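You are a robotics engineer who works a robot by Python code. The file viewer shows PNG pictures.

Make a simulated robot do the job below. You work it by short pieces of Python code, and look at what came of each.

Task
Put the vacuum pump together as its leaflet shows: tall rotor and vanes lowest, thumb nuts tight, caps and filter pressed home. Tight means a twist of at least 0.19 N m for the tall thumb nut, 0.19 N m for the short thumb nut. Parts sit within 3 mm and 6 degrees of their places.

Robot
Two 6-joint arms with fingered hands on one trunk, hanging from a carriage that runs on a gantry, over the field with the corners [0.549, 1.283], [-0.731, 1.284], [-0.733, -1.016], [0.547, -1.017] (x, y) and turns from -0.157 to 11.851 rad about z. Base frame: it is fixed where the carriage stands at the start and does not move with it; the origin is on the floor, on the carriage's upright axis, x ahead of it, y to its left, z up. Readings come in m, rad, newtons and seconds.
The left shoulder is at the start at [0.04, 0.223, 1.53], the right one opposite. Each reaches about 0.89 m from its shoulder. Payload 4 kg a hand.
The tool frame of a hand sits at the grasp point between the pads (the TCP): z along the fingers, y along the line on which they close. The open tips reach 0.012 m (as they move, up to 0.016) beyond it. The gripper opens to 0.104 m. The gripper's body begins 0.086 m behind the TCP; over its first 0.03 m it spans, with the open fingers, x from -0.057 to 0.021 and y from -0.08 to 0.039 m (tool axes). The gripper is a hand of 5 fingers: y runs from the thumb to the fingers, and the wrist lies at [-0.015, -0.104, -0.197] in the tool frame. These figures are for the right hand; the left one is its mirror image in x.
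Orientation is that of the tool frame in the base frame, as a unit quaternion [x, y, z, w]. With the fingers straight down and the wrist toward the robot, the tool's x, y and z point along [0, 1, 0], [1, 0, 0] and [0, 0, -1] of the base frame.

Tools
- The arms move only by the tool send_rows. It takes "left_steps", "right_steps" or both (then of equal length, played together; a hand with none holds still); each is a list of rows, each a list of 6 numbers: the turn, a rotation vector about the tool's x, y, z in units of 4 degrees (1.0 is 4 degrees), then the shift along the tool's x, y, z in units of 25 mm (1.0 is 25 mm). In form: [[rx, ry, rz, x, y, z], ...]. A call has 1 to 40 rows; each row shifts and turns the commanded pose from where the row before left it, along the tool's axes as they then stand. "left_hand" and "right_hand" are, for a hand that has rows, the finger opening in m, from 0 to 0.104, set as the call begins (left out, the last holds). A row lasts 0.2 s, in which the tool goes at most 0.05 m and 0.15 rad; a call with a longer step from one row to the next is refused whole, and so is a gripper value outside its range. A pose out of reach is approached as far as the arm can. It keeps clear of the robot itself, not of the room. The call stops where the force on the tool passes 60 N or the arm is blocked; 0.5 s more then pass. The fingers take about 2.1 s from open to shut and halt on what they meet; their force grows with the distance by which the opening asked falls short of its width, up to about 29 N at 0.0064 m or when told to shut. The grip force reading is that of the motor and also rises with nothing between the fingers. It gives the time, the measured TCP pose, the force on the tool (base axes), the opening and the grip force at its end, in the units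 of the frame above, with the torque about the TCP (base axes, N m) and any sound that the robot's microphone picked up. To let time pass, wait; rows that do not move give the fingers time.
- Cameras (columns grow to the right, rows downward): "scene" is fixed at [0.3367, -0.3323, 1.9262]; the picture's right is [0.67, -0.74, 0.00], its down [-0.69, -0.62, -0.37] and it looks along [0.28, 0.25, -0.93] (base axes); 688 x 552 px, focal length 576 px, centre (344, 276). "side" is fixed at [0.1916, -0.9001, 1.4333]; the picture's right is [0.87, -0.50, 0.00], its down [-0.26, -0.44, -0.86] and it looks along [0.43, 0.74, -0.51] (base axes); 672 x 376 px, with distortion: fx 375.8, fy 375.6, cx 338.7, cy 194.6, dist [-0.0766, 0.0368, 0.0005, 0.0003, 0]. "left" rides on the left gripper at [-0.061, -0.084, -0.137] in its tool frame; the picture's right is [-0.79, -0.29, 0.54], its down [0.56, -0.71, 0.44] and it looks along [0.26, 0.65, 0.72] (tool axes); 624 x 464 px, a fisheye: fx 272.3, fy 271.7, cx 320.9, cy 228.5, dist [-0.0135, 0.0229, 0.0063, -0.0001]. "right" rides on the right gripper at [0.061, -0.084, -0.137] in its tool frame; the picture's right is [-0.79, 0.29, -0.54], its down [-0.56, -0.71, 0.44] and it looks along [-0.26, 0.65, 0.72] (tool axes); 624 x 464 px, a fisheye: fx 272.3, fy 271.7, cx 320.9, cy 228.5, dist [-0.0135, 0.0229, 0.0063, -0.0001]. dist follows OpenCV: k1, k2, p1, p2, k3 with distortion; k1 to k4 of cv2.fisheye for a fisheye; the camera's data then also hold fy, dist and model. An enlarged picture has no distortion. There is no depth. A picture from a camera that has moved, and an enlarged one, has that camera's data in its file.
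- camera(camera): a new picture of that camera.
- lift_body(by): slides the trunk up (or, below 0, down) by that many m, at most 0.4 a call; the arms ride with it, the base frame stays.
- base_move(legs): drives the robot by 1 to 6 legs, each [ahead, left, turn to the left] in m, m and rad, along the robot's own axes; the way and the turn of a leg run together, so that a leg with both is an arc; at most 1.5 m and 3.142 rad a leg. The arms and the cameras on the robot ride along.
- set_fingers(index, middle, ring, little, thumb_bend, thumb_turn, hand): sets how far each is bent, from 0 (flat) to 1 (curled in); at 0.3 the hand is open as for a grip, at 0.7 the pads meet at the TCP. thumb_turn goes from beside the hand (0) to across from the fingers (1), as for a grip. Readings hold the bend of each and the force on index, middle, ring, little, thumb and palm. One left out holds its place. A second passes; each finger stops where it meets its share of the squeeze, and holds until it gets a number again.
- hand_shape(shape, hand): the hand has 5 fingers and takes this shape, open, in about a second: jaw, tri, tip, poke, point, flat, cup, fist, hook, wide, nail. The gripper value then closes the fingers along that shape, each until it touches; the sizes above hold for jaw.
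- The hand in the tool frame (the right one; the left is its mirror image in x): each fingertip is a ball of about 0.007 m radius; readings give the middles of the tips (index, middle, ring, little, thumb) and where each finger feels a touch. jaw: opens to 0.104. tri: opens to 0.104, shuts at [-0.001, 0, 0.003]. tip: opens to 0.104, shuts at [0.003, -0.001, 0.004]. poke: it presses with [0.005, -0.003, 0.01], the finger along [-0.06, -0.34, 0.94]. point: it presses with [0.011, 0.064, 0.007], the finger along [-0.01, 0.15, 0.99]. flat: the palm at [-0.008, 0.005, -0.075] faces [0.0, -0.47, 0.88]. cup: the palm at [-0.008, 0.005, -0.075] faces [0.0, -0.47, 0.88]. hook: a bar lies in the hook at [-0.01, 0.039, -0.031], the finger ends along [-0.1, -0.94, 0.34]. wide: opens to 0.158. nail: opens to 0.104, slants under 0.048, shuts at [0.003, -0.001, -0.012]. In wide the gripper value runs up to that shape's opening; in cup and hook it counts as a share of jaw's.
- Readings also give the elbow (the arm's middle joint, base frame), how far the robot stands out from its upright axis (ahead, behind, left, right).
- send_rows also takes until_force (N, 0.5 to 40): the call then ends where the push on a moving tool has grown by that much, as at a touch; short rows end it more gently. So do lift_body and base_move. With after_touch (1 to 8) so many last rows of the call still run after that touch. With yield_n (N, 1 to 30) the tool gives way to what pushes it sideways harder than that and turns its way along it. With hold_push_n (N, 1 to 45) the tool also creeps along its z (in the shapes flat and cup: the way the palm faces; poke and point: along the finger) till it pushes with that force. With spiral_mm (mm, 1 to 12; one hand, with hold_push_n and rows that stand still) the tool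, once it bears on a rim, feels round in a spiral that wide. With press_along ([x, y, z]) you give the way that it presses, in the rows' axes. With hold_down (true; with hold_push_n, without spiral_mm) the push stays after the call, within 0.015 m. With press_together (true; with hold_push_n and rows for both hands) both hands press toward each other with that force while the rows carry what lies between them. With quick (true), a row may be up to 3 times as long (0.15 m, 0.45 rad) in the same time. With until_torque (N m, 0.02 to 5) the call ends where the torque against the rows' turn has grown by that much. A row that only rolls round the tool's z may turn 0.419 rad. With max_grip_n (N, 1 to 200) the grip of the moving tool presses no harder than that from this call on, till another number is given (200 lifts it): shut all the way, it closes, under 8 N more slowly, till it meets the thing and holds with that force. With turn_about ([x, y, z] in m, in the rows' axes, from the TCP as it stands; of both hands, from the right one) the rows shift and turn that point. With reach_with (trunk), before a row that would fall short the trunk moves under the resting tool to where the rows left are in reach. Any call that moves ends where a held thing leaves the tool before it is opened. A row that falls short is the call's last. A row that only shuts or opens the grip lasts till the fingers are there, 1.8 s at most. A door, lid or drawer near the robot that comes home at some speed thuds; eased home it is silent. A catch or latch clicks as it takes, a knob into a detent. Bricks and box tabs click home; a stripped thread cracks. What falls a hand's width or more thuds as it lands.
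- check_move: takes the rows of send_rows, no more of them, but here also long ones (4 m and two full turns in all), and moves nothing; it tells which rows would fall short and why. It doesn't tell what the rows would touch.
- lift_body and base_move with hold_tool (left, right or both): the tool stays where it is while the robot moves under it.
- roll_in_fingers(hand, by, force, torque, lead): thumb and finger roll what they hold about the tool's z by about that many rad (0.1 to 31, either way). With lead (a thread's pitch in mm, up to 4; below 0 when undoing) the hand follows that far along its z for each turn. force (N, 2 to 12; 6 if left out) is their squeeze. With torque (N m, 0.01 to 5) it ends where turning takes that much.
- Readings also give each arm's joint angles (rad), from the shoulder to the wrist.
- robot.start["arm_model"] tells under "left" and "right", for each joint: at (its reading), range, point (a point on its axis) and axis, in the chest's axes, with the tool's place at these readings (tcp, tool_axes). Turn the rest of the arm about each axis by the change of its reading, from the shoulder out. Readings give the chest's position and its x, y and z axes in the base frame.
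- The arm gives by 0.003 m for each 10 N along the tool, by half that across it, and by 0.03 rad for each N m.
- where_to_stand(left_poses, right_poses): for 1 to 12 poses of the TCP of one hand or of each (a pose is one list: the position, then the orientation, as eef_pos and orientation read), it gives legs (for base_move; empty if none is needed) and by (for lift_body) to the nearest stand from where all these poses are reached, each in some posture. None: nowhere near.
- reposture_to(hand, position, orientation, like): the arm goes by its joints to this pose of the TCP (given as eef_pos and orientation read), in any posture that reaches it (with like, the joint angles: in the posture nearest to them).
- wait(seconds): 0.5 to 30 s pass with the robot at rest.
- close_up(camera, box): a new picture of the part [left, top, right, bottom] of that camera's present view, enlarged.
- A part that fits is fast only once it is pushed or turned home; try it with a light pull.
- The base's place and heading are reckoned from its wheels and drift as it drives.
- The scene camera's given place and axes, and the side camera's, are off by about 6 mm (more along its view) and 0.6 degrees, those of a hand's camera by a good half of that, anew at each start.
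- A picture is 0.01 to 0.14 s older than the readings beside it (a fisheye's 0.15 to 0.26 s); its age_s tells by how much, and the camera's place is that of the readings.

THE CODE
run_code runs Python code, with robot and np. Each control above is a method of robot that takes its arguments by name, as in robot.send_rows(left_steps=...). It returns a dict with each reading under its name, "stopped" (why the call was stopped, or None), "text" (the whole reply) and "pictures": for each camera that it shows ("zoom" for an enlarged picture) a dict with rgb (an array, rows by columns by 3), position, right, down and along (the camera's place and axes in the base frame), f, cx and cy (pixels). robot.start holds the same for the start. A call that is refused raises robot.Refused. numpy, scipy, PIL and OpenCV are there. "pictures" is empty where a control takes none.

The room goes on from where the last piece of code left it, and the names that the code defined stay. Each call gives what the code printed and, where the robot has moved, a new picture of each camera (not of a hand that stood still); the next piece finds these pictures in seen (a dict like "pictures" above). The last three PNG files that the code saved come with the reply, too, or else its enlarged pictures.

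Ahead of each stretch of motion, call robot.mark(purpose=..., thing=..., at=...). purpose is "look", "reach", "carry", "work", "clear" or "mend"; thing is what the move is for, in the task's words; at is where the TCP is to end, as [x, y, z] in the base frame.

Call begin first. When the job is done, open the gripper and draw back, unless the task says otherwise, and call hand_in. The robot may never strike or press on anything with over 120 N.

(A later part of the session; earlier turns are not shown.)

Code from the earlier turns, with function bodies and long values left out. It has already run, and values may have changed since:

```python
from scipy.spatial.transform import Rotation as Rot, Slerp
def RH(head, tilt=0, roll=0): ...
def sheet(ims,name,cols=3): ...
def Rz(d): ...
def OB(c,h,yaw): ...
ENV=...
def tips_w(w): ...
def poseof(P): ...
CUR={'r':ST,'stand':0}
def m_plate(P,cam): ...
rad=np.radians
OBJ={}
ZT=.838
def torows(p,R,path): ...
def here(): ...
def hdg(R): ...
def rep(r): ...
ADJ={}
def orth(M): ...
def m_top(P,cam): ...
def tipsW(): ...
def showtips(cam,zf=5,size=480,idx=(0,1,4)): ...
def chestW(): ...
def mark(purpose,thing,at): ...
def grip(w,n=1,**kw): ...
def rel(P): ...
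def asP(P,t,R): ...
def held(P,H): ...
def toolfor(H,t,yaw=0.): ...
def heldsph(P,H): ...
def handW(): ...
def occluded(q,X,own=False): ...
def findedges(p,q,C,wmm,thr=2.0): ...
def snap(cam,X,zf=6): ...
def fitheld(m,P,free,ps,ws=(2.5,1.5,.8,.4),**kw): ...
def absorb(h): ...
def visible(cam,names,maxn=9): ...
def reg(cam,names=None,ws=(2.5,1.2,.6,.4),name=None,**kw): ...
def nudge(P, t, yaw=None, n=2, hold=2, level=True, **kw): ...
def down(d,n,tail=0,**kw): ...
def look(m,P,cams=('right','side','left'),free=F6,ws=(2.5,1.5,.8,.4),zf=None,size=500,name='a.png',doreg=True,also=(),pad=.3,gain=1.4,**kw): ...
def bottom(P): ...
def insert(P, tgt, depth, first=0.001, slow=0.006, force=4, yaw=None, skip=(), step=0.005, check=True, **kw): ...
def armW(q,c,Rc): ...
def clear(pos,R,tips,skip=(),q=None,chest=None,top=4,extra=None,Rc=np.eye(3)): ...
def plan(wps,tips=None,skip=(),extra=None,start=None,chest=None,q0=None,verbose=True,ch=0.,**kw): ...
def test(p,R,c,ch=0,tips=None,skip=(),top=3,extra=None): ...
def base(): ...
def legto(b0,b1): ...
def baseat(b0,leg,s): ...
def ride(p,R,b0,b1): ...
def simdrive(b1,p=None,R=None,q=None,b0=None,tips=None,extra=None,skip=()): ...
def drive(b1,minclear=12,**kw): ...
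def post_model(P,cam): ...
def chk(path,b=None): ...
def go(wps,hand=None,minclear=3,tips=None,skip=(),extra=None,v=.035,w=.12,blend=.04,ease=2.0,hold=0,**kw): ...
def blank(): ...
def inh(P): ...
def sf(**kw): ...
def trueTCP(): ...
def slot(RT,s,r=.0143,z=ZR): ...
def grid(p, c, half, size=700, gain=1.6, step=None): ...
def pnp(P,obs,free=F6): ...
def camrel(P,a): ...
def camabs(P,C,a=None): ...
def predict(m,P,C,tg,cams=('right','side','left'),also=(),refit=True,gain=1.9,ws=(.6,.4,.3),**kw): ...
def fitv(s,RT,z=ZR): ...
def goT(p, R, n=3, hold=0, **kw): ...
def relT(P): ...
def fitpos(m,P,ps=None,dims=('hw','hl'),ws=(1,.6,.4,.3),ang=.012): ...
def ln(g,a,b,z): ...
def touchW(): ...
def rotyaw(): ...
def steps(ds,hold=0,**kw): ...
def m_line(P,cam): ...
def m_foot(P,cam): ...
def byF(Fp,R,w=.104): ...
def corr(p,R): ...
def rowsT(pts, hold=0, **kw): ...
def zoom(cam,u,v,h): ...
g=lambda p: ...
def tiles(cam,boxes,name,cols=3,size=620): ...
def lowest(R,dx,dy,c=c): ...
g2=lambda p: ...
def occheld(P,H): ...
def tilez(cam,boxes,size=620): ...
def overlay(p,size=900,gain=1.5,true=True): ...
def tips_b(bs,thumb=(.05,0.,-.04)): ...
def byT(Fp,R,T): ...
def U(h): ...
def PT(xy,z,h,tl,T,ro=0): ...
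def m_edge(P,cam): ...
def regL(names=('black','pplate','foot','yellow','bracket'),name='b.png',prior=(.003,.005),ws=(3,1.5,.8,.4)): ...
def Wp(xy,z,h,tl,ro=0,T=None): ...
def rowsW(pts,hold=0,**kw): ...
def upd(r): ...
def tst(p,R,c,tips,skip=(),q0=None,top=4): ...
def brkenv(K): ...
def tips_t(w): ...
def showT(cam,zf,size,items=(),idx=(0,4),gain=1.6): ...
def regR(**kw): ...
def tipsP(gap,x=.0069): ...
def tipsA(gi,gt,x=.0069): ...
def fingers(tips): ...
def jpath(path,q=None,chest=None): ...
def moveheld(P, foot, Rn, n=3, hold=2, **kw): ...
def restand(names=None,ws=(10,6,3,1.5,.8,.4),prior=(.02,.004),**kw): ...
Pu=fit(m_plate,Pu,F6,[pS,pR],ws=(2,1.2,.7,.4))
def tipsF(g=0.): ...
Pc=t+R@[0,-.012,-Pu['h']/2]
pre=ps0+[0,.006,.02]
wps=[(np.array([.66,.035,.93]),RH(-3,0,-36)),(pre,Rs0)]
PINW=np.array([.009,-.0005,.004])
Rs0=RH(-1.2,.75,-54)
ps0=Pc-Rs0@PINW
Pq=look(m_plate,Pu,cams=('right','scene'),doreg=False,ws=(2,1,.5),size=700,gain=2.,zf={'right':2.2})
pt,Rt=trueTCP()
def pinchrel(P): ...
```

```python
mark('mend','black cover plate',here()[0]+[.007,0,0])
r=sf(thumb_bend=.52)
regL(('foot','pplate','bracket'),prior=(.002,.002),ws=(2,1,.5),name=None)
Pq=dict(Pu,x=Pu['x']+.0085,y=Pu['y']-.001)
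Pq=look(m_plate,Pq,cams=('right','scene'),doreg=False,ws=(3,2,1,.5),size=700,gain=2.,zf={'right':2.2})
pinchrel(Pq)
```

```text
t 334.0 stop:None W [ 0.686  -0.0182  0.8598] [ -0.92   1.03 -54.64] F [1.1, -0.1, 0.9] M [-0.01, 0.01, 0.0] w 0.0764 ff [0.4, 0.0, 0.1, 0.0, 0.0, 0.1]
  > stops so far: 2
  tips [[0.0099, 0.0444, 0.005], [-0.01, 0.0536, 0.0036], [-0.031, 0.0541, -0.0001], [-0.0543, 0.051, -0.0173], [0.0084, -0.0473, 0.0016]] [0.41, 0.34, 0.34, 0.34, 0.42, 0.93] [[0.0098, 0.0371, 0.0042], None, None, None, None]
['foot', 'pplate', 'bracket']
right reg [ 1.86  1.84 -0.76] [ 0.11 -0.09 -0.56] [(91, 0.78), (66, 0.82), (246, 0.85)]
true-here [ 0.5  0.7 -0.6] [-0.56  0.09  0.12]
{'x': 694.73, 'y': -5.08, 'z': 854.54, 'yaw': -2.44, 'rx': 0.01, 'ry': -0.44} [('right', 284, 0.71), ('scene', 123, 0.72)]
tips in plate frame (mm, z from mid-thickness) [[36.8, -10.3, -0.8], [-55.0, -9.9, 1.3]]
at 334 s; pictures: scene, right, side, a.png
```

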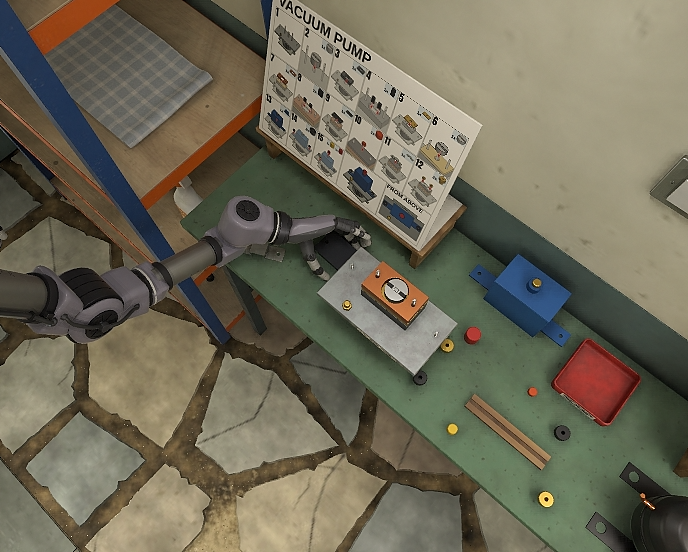

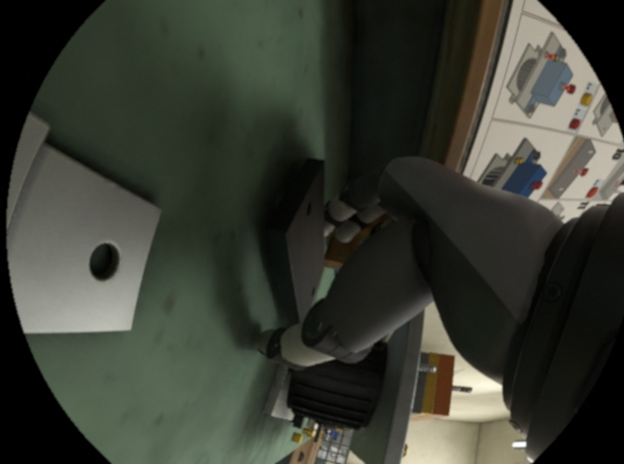

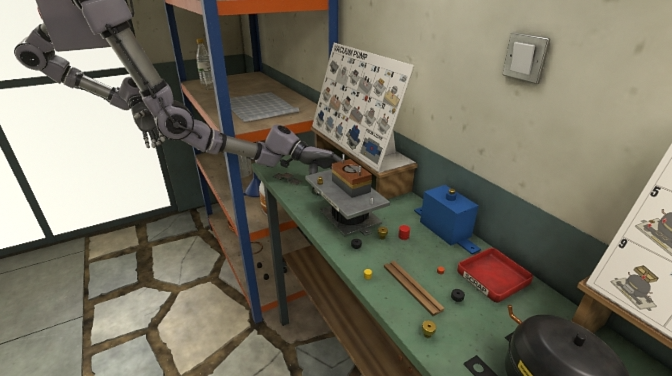

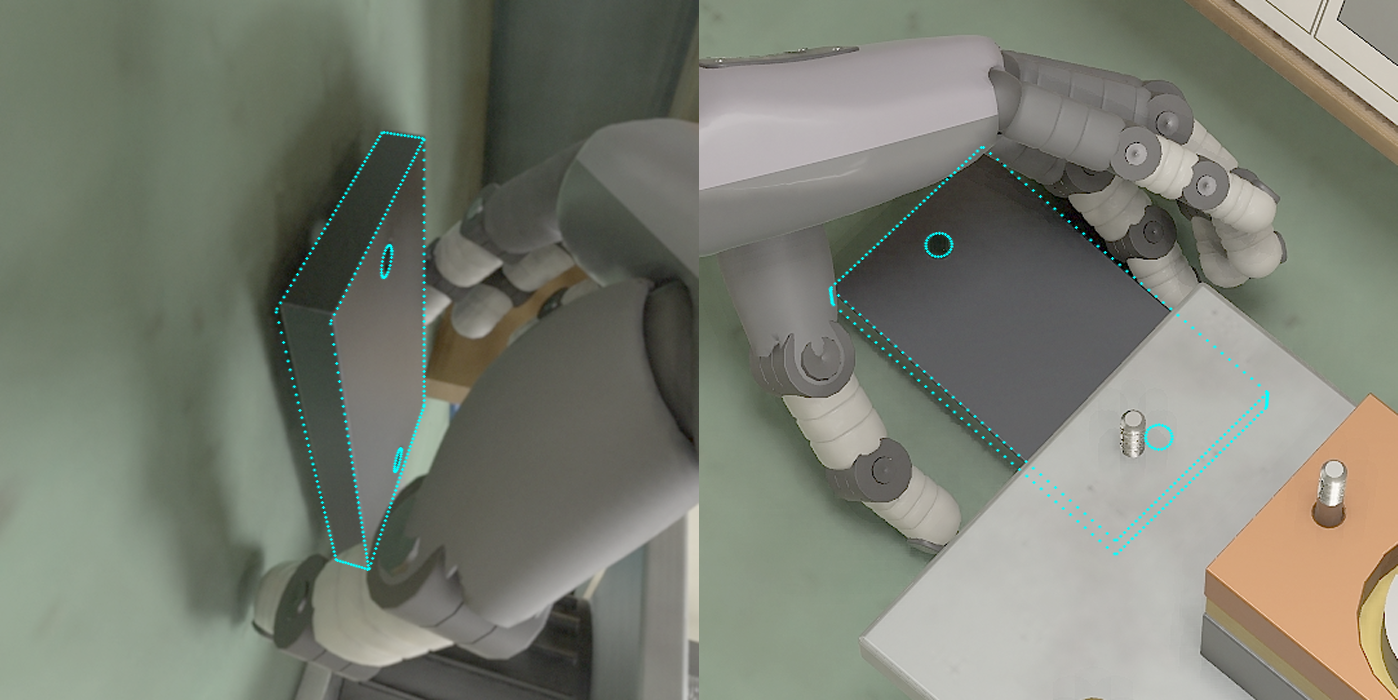

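```python
steps([[4,-.5,0.2],[8.5,-1.2,0.3]],hold=1)
r=sf(index=.62,thumb_bend=.53)
regL(('foot','pplate','bracket'),prior=(.002,.002),ws=(2,1,.5),name=None)
Pq=look(m_plate,Pq,cams=('right','scene'),doreg=False,ws=(3,2,1,.5),size=700,gain=2.,zf={'right':2.2})
pinchrel(Pq)
```

```text
t 335.4 stop:None W [ 0.6933 -0.0187  0.8606] [ -0.81   0.88 -54.72] F [-0.7, -0.7, 0.7] M [0.03, 0.0, -0.02] w 0.0757 ff [0.0, 0.0, 0.0, 0.1, 0.0, 0.0]
  > right joints allow a turn about the tool's z of: [0.698, -1.745]
  > stops so far: 2
  tip [ 0.7368 -0.0182  0.8517] None
t 336.4 stop:None W [ 0.6938 -0.0186  0.8608] [ -0.95   0.96 -54.71] F [0.4, 0.4, -0.1] M [0.01, -0.03, 0.01] w 0.053 ff [9.6, 0.1, 0.0, 0.0, 8.4, 0.0]
  > stops so far: 2
  tips [[0.0076, 0.0319, 0.0056], [-0.01, 0.0536, 0.0036], [-0.031, 0.0541, -0.0001], [-0.0543, 0.051, -0.0173], [0.0091, -0.0365, 0.0029]] [0.5, 0.34, 0.34, 0.34, 0.46, 0.93] [[0.0081, 0.0271, 0.0052], None, None, None, [0.0095, -0.0305, 0.0045]]
['foot', 'pplate', 'bracket']
right reg [ 0.42 -0.07 -0.49] [ 0.27  0.42 -0.2 ] [(53, 0.96), (30, 0.63), (99, 0.59)]
true-here [-0.3  0.9 -1.6] [-0.2  -0.42  0.26]
{'x': 692.18, 'y': -5.05, 'z': 854.26, 'yaw': -3.46, 'rx': 0.53, 'ry': -1.66} [('right', 235, 0.88), ('scene', 78, 0.83)]
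tips in plate frame (mm, z from mid-thickness) [[33.9, -11.5, -0.1], [-34.6, -11.1, 1.5]]
at 336 s; pictures: scene, right, side, a.png
```

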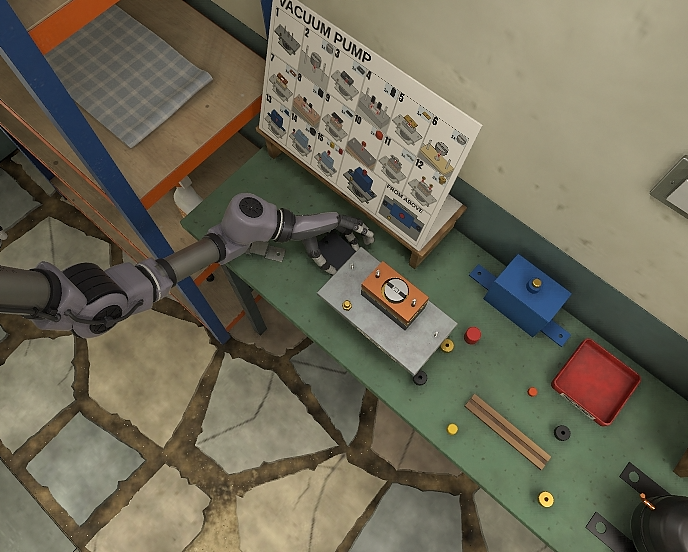

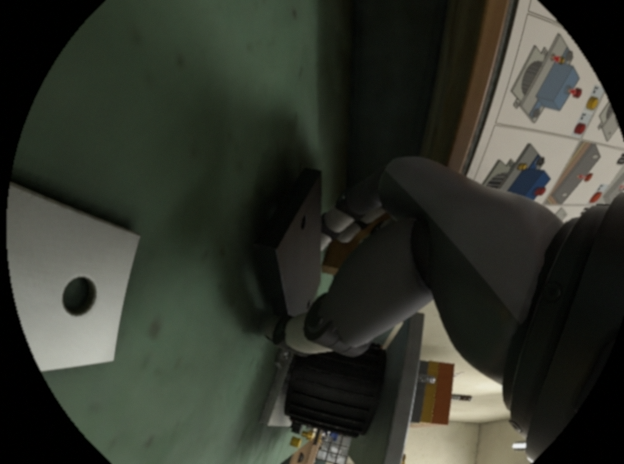

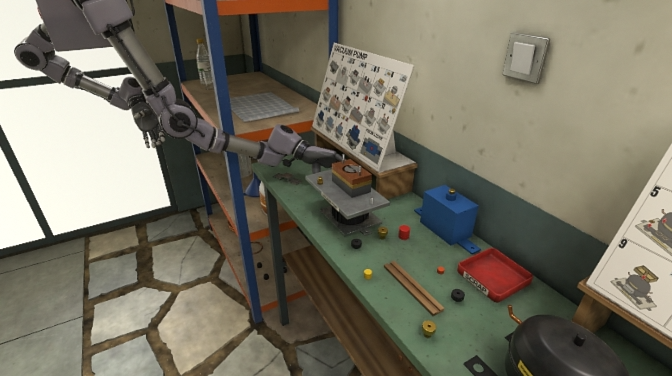

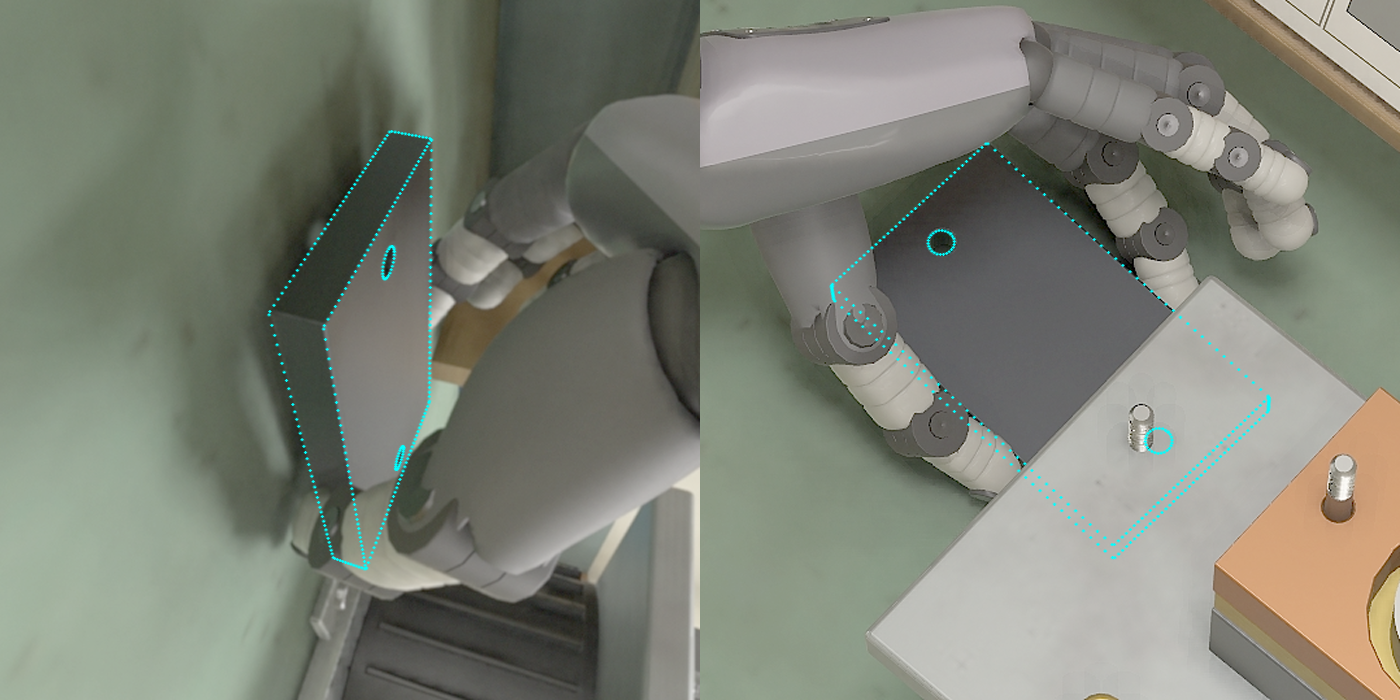

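```python
Hq=relT(Pq);ex_=heldsph(Pq,Hq);T2=np.array(CUR['r']['right_fingertips'])
PL=np.array([0,-.0113,-Pq['h']/2])   # pinch point in the plate's frame
def Rpl(th,yaw=-2.): return Rz(yaw)@Rot.from_euler('x',-th,degrees=True).as_matrix()
def toolat(pin,Rp_,H=None):
    H=H or Hq;Rt=Rp_@H[1].T;return np.array(pin)-Rp_@PL-Rt@H[0],Rt
t,R=poseof(Pq);pin0=t+R@PL;print(pin0)
pts=[]
N=20
for k in range(1,N+1):
    s=k/N;s2=s-np.sin(2*np.pi*s)/(2*np.pi)*.6;th=102*s2
    h=max(.0113+.006*min(1,k/2),.0634*np.sin(rad(min(th,95)))+.005*abs(np.cos(rad(th)))+.009-.004*s2**3)
    y=pin0[1]+(.125-pin0[1])*min(1,s2*1.05);x=pin0[0]+(.678-pin0[0])*min(1,s2*5)
    pts.append(toolat([x,y,ZT+h],Rpl(th)))
path=[corr(p,R) for p,R in pts]
plan(pts,tips=T2,extra=ex_,blend=.0001);print(chk(path));print(hdg(pts[-1][1]),pts[-1][0])
rows=np.array(torows(*here(),path));print(np.abs(rows).max(0))
```

```text
[ 0.6916 -0.0163  0.8492]
18 rows ikerr 0.0933 margins [1.4  0.34 0.   0.08 0.45 2.03] |j6|>0.72 qend [ 0.4   0.01  0.11 -2.78 -1.56  0.37] 
   [(-62.8, 'table', 'wrist', 0.71), (-13.5, 'bracket', 'cam', 0.29), (8.3, 'shelf', 'l', 0.0), (11.6, 'rack1', 'arm', 0.62), (15.1, 'tabs', 'held', 0.0), (17.1, 'post', 'arm', 0.76)]
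right hand would fall short: row 10, 11, 12, 13, 14, 15, 16, 17 (row 10: joint 3 at its end (1 is at the shoulder); short by 0.014 m and 0.14 rad; the last pose is in reach with the trunk moved by -0.25 m; with reach_with the robot looks for a place from which the rows are in reach)
[  -3.5714   -2.016  -157.0726] [0.6805 0.1349 0.9063]
[0.0707 2.0254 0.562  0.2664 0.1265 0.4996]
at 336 s; pictures: scene, side
```

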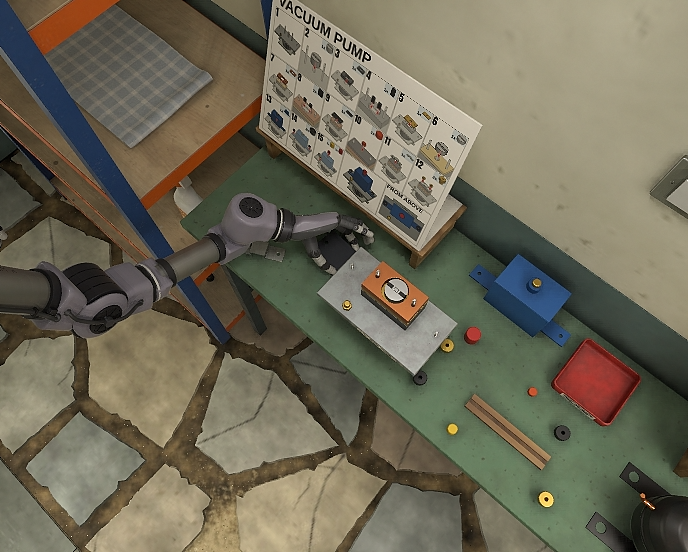

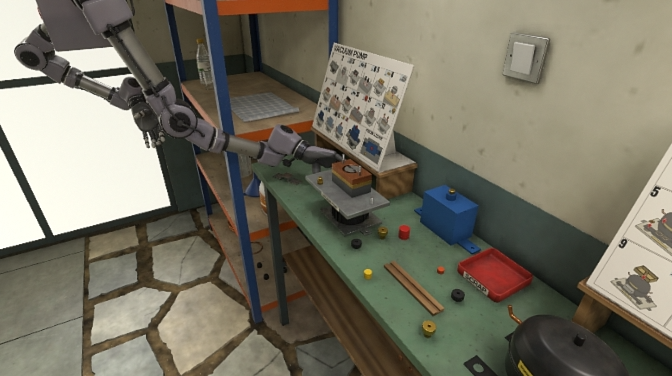

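```python
mark('mend','black cover plate',here()[0]+[0,.022,0])
r=sf(index=.45,thumb_bend=.46)
regL(('foot','pplate','bracket'),prior=(.002,.002),ws=(2,1,.5),name=None)
Pq=look(m_plate,Pq,cams=('right','scene'),doreg=False,ws=(3,2,1,.5),size=700,gain=2.,zf={'right':2.2})
pinchrel(Pq)
```

```text
t 337.6 stop:None W [ 0.6934 -0.0187  0.8606] [ -0.81   0.88 -54.72] F [-0.4, 0.4, 0.1] M [0.01, 0.01, 0.0] w 0.0653 ff [0.0, 0.0, 0.1, 0.0, 0.0, 0.0]
  > stops so far: 2
  tips [[0.009, 0.0393, 0.004], [-0.01, 0.0536, 0.0036], [-0.031, 0.0541, -0.0001], [-0.0543, 0.051, -0.0173], [0.0098, -0.041, 0.004]] [0.45, 0.34, 0.34, 0.34, 0.43, 0.93] None
['foot', 'pplate', 'bracket']
right reg [ 0.05 -0.2  -0.13] [-0.07 -0.01 -0.15] [(47, 0.89), (0, 0), (101, 0.68)]
true-here [-0.1  0.8  0.3] [-0.14  0.02 -0.07]
{'x': 692.09, 'y': -5.5, 'z': 856.25, 'yaw': -3.26, 'rx': -0.18, 'ry': -0.14} [('right', 226, 0.78), ('scene', 94, 0.81)]
tips in plate frame (mm, z from mid-thickness) [[41.2, -8.8, 0.3], [-39.0, -11.6, -1.4]]
at 338 s; pictures: scene, right, side, a.png
```

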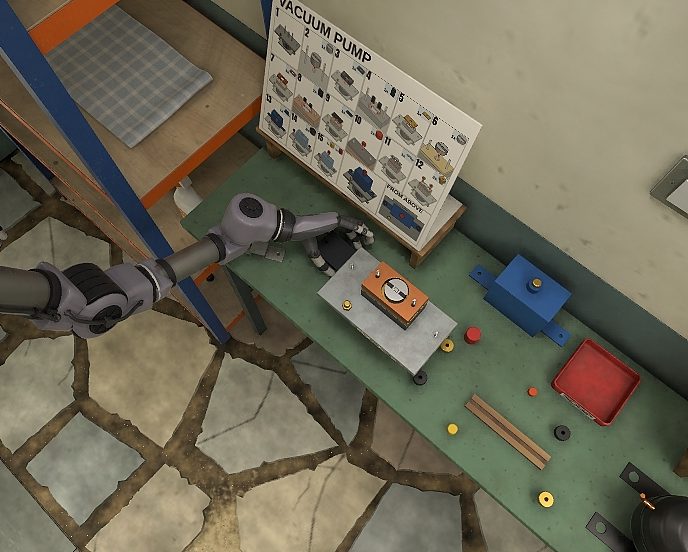

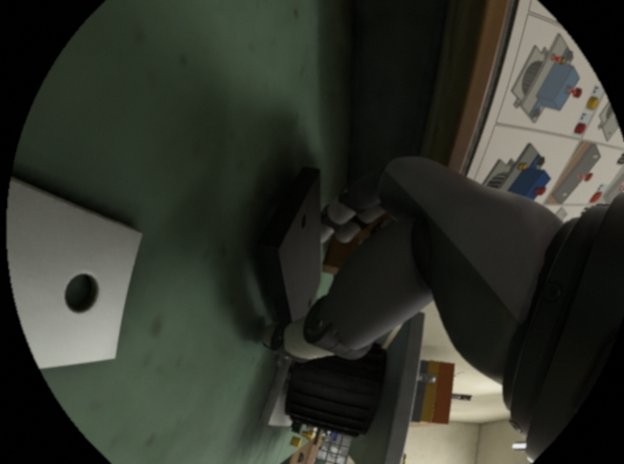

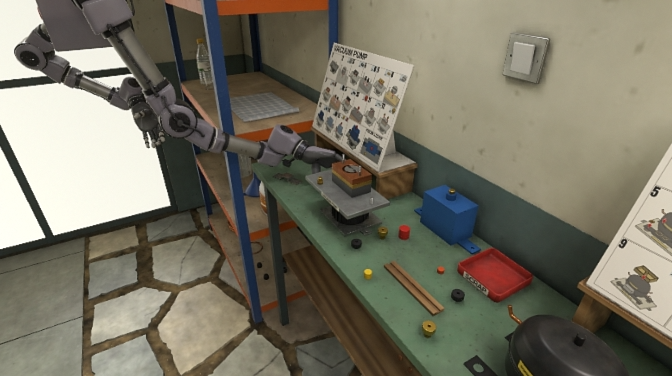

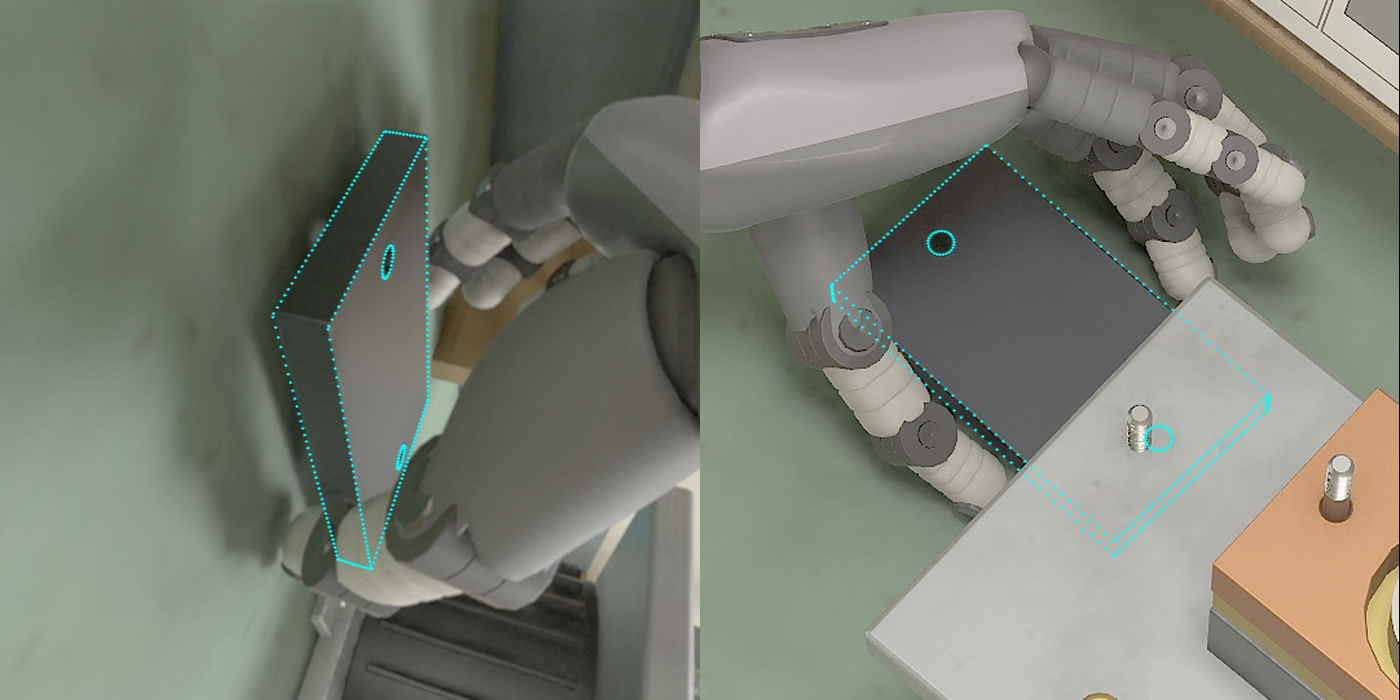

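```python
steps([[.5,9,0],[1.1,18,0],[1.3,22,0]],hold=2)
regL(('foot','pplate','bracket','yellow'),prior=(.002,.002),ws=(2,1,.5),name='b.png')
Pq=look(m_plate,Pq,cams=('right','scene'),doreg=False,ws=(2,1,.5),size=700,gain=2.,zf={'right':2.2})
pinchrel(Pq)
```

```text
t 338.7 stop:None W [0.6941 0.0024 0.8598] [ -0.81   0.88 -54.72] F [1.2, 0.1, -0.2] M [-0.03, 0.03, 0.0] w 0.065 ff [0.0, 0.1, 0.1, 0.0, 0.0, 0.1]
  > right joints allow a turn about the tool's z of: [0.698, -1.745]
  > stops so far: 2
  tip [0.7336 0.0037 0.8507] None
['foot', 'pplate', 'bracket', 'yellow']
right reg [ 1.73  1.25 -1.67] [ 0.03  0.31 -0.18] [(68, 0.46), (56, 0.7), (194, 1.0), (119, 0.79)]
true-here [ 1.1  0.7 -1.5] [-0.18 -0.31  0.02]
{'x': 692.38, 'y': -5.27, 'z': 855.12, 'yaw': -3.08, 'rx': -0.03, 'ry': -1.02} [('right', 74, 0.5), ('scene', 130, 0.86)]
tips in plate frame (mm, z from mid-thickness) [[41.6, 11.8, -1.9], [-38.7, 9.3, -2.0]]
at 339 s; pictures: scene, right, side, b.png, a.png
```

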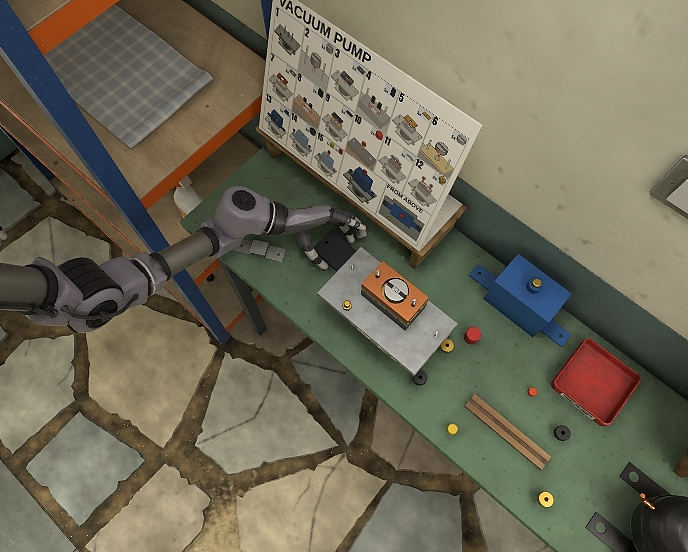

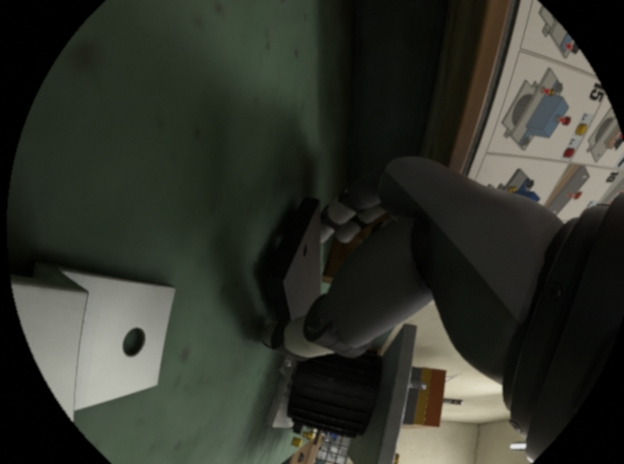

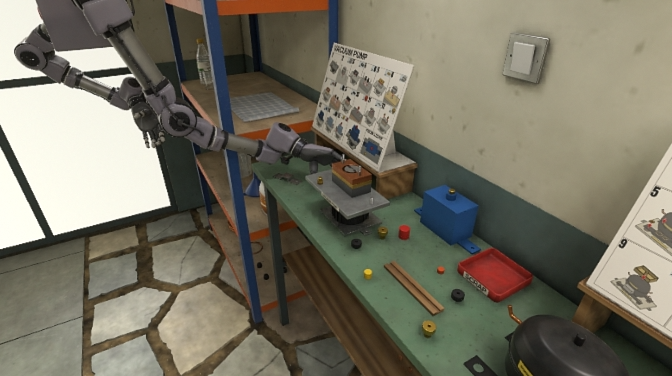

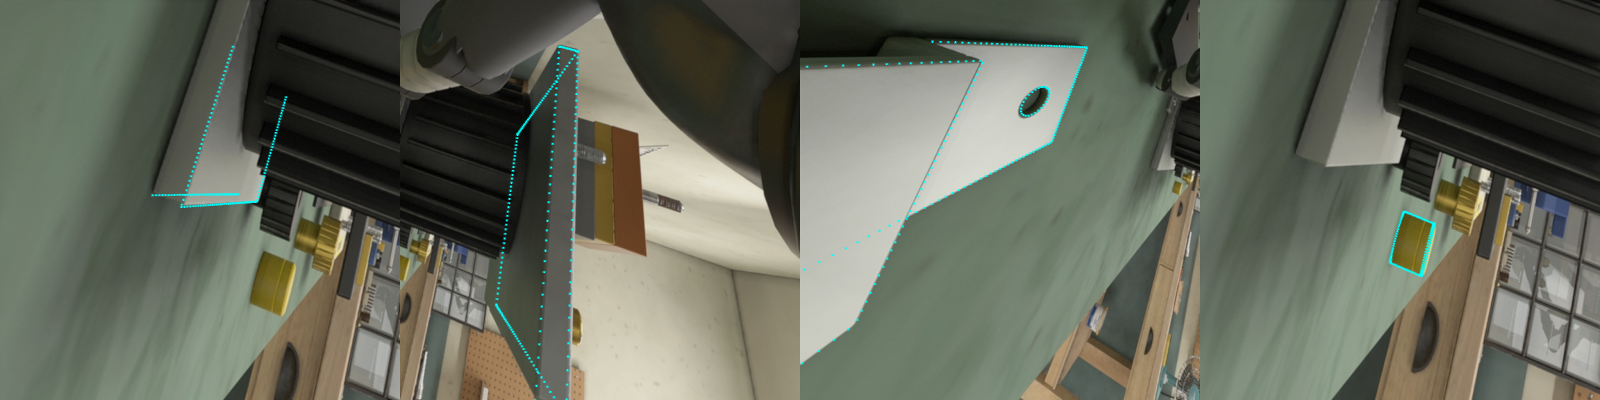

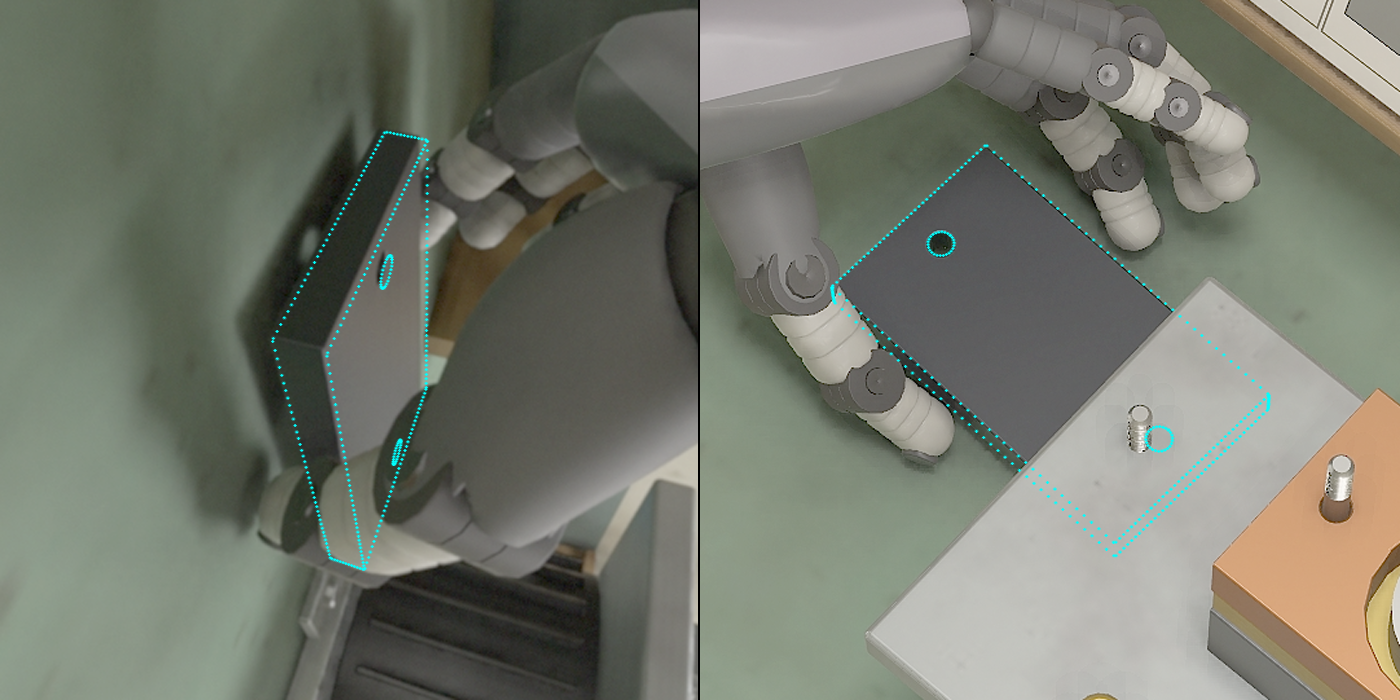

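```python
r=sf(index=.68,thumb_bend=.55)
regL(('foot','pplate','bracket','yellow'),prior=(.002,.002),ws=(2,1,.5),name=None)
Pq=dict(Pq,z=.8543,x=Pq['x']+.0005)
Pq=look(m_plate,Pq,cams=('right','scene'),doreg=False,ws=(2.5,1.5,1,.5),size=700,gain=2.,zf={'right':2.2},prior={'z':.0004})
pinchrel(Pq)
Hq=relT(Pq);ex_=heldsph(Pq,Hq);T2=np.array(CUR['r']['right_fingertips'])
PL=np.array([0,.0105,-Pq['h']/2])
def Rpl(th,yaw=-2.): return Rz(yaw)@Rot.from_euler('x',th,degrees=True).as_matrix()
t,R=poseof(Pq);pin0=t+R@PL;print(pin0)
pts=[];N=20
for k in range(1,N+1):
    s=k/N;s2=s-np.sin(2*np.pi*s)/(2*np.pi)*.6;th=102*s2
    h=max(.0113+.006*min(1,k/2),.0626*np.sin(rad(min(th,95)))+.005*abs(np.cos(rad(th)))+.010-.004*s2**3)
    y=pin0[1]+(.185-pin0[1])*min(1,s2*1.05);x=pin0[0]+(.680-pin0[0])*min(1,s2*6)
    pts.append(toolat([x,y,ZT+h],Rpl(th)))
path=[corr(p,R) for p,R in pts]
plan(pts,tips=T2,extra=ex_,blend=.0001);print(chk(path));print(hdg(pts[-1][1]),pts[-1][0])
rows=np.array(torows(*here(),path));print(np.abs(rows).max(0))
```

```text
t 339.8 stop:None W [0.6939 0.0024 0.8599] [ -0.81   0.88 -54.72] F [-0.5, -0.3, 0.4] M [0.02, 0.04, 0.03] w 0.0531 ff [8.1, 0.0, 0.1, 0.0, 9.1, 0.0]
  > stops so far: 2
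  tips [[0.0093, 0.0367, 0.0077], [-0.01, 0.0536, 0.0036], [-0.031, 0.0541, -0.0001], [-0.0543, 0.051, -0.0173], [0.0097, -0.0311, 0.0032]] [0.45, 0.34, 0.34, 0.34, 0.52, 0.94] [[0.0089, 0.0317, 0.003], None, None, None, [0.0091, -0.0255, 0.0038]]
['foot', 'pplate', 'bracket', 'yellow']
right reg [ 1.17  0.97 -1.44] [ 0.02  0.19 -0.19] [(44, 0.68), (32, 0.41), (194, 0.97), (122, 0.76)]
true-here [ 0.6  0.4 -1. ] [-0.19 -0.19  0.02]
{'x': 693.08, 'y': -4.72, 'z': 854.39, 'yaw': -2.79, 'rx': -1.25, 'ry': 1.59} [('right', 140, 0.75), ('scene', 40, 0.55)]
tips in plate frame (mm, z from mid-thickness) [[38.1, 7.9, -1.0], [-29.8, 9.7, -1.3]]
[0.6935 0.0057 0.8492]
18 rows ikerr 0.0000 margins [1.25 0.4  0.86 1.55 1.   2.42] |j6|>0.71 qend [ 0.11  0.27  1.45  1.11 -0.87  0.02] 
   [(5.9, 'table', 'i', 0.0), (9.8, 'shelf', 'l', 0.0), (15.8, 'tabs', 'held', 0.0), (19.7, 'bracket', 'held', 0.56), (20.1, 'leaflet', 'l', 0.0), (36.3, 'foot', 'held', 0.0)]
every row is in reach
[-4.5767  1.243  48.6422] [0.6806 0.1762 0.9024]
[0.3788 2.0244 0.2296 0.5761 0.1417 0.4191]
at 340 s; pictures: scene, right, side, a.png
```

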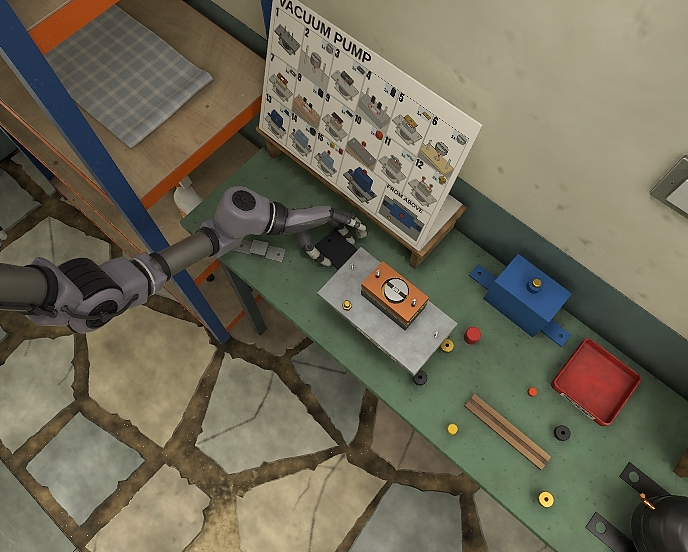

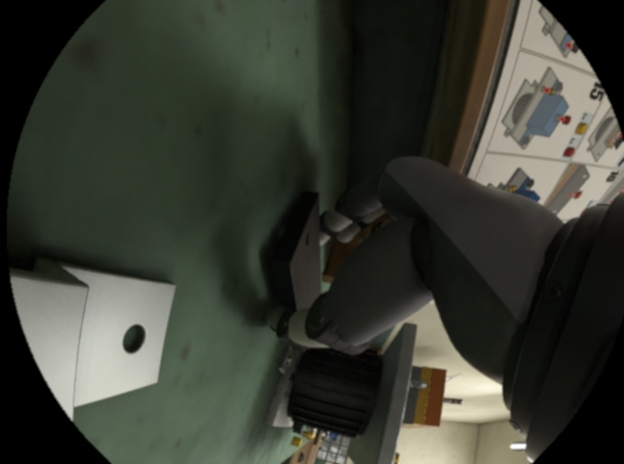

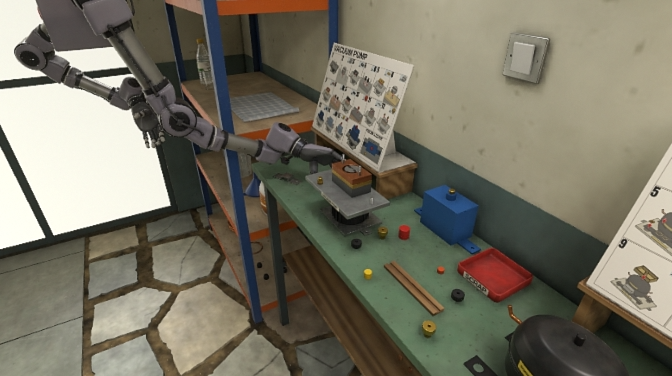

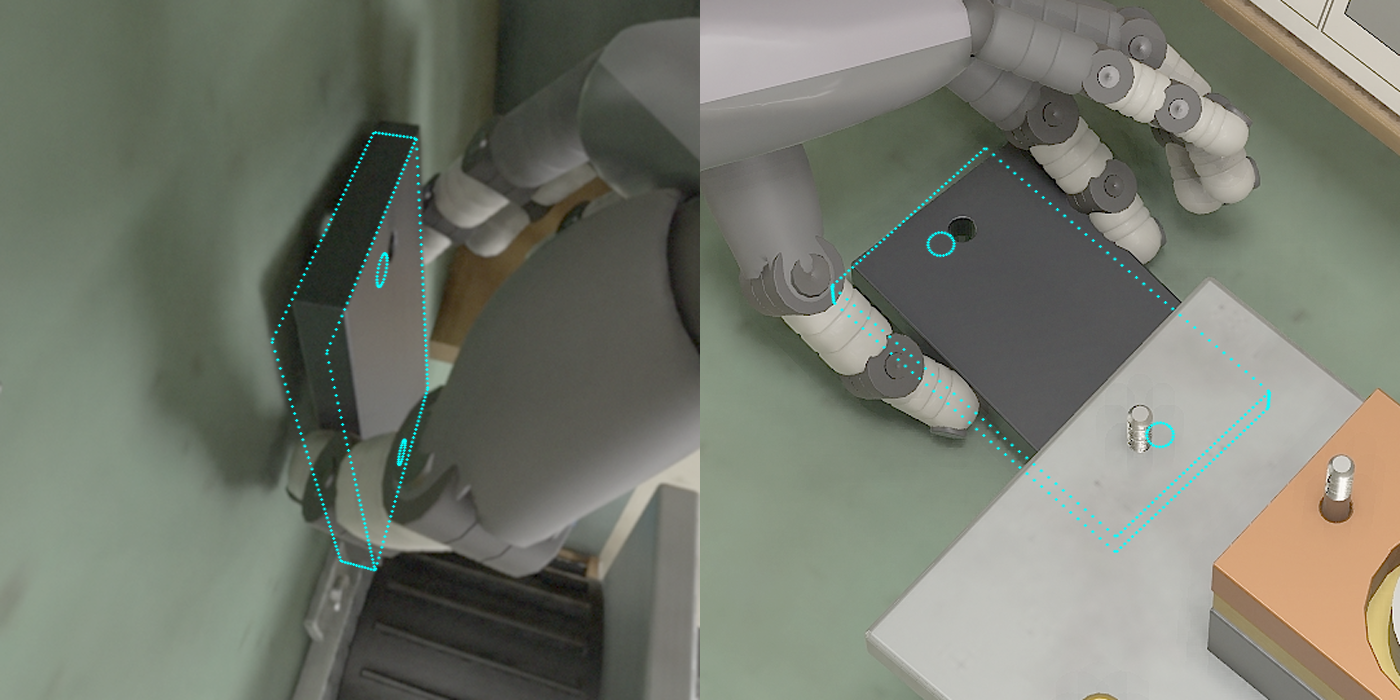

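```python
Pq=dict(Pq,x=.697,y=-.005,z=.8543,yaw=rad(-7),rx=0,ry=0)
Pq=look(m_plate,Pq,cams=('right','scene'),doreg=False,ws=(3,2,1,.5),size=700,gain=2.,zf={'right':2.2},prior={'z':.0004})
pinchrel(Pq);pt,Rt=trueTCP();t,R=poseof(Pq)
print([np.round(((np.array(a)@Rt.T+pt-t)@R+[0,0,Pq['h']/2])*1000,1) for a in CUR['r']['right_touch'] if a is not None])
```

```text
{'x': 697.49, 'y': -5.65, 'z': 854.12, 'yaw': -6.49, 'rx': -1.27, 'ry': 3.24} [('right', 188, 0.91), ('scene', 107, 0.91)]
tips in plate frame (mm, z from mid-thickness) [[33.2, 10.8, 0.2], [-34.7, 8.2, -2.1]]
[array([27.7, 13.8,  3. ]), array([-29.1,   7.9,  -1.6])]
at 340 s; pictures: a.png
```

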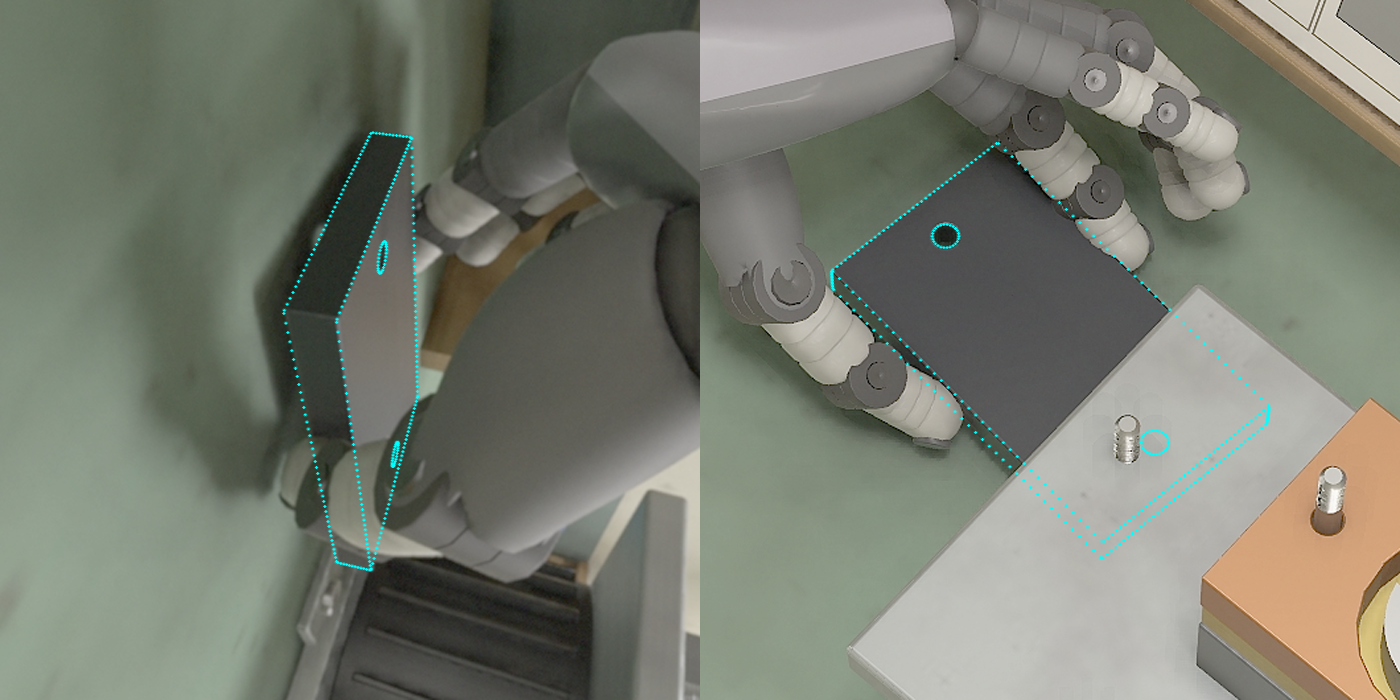

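```python
r=sf(index=.43,thumb_bend=.47)
regL(('foot','pplate','bracket','yellow'),prior=(.002,.002),ws=(2,1,.5),name=None)
Pq=look(m_plate,dict(Pq,ry=.02,rx=-.01),cams=('right','scene'),doreg=False,ws=(3,2,1,.5),size=700,gain=2.,zf={'right':2.2},prior={'z':.0004})
pinchrel(Pq)
```

```text
t 340.9 stop:None W [0.6943 0.0024 0.8601] [ -0.81   0.88 -54.72] F [0.2, 0.4, -0.2] M [0.02, 0.01, 0.02] w 0.0665 ff [0.0, 0.0, 0.0, 0.0, 0.0, 0.1]
  > stops so far: 2
  tips [[0.0085, 0.0418, 0.0034], [-0.01, 0.0536, 0.0036], [-0.031, 0.0541, -0.0001], [-0.0543, 0.051, -0.0173], [0.0105, -0.0387, 0.0028]] [0.43, 0.34, 0.34, 0.34, 0.45, 0.92] None
['foot', 'pplate', 'bracket', 'yellow']
right reg [ 1.83  0.95 -1.41] [ 0.03  0.36 -0.19] [(48, 0.75), (49, 0.76), (192, 0.99), (120, 0.78)]
true-here [ 1.1  0.3 -1.3] [-0.19 -0.37  0.02]
{'x': 696.61, 'y': -5.89, 'z': 853.78, 'yaw': -6.39, 'rx': 0.08, 'ry': 0.0} [('right', 199, 0.91), ('scene', 155, 0.79)]
tips in plate frame (mm, z from mid-thickness) [[39.3, 14.5, 1.4], [-41.0, 8.5, -0.7]]
at 341 s; pictures: scene, right, side, a.png
```

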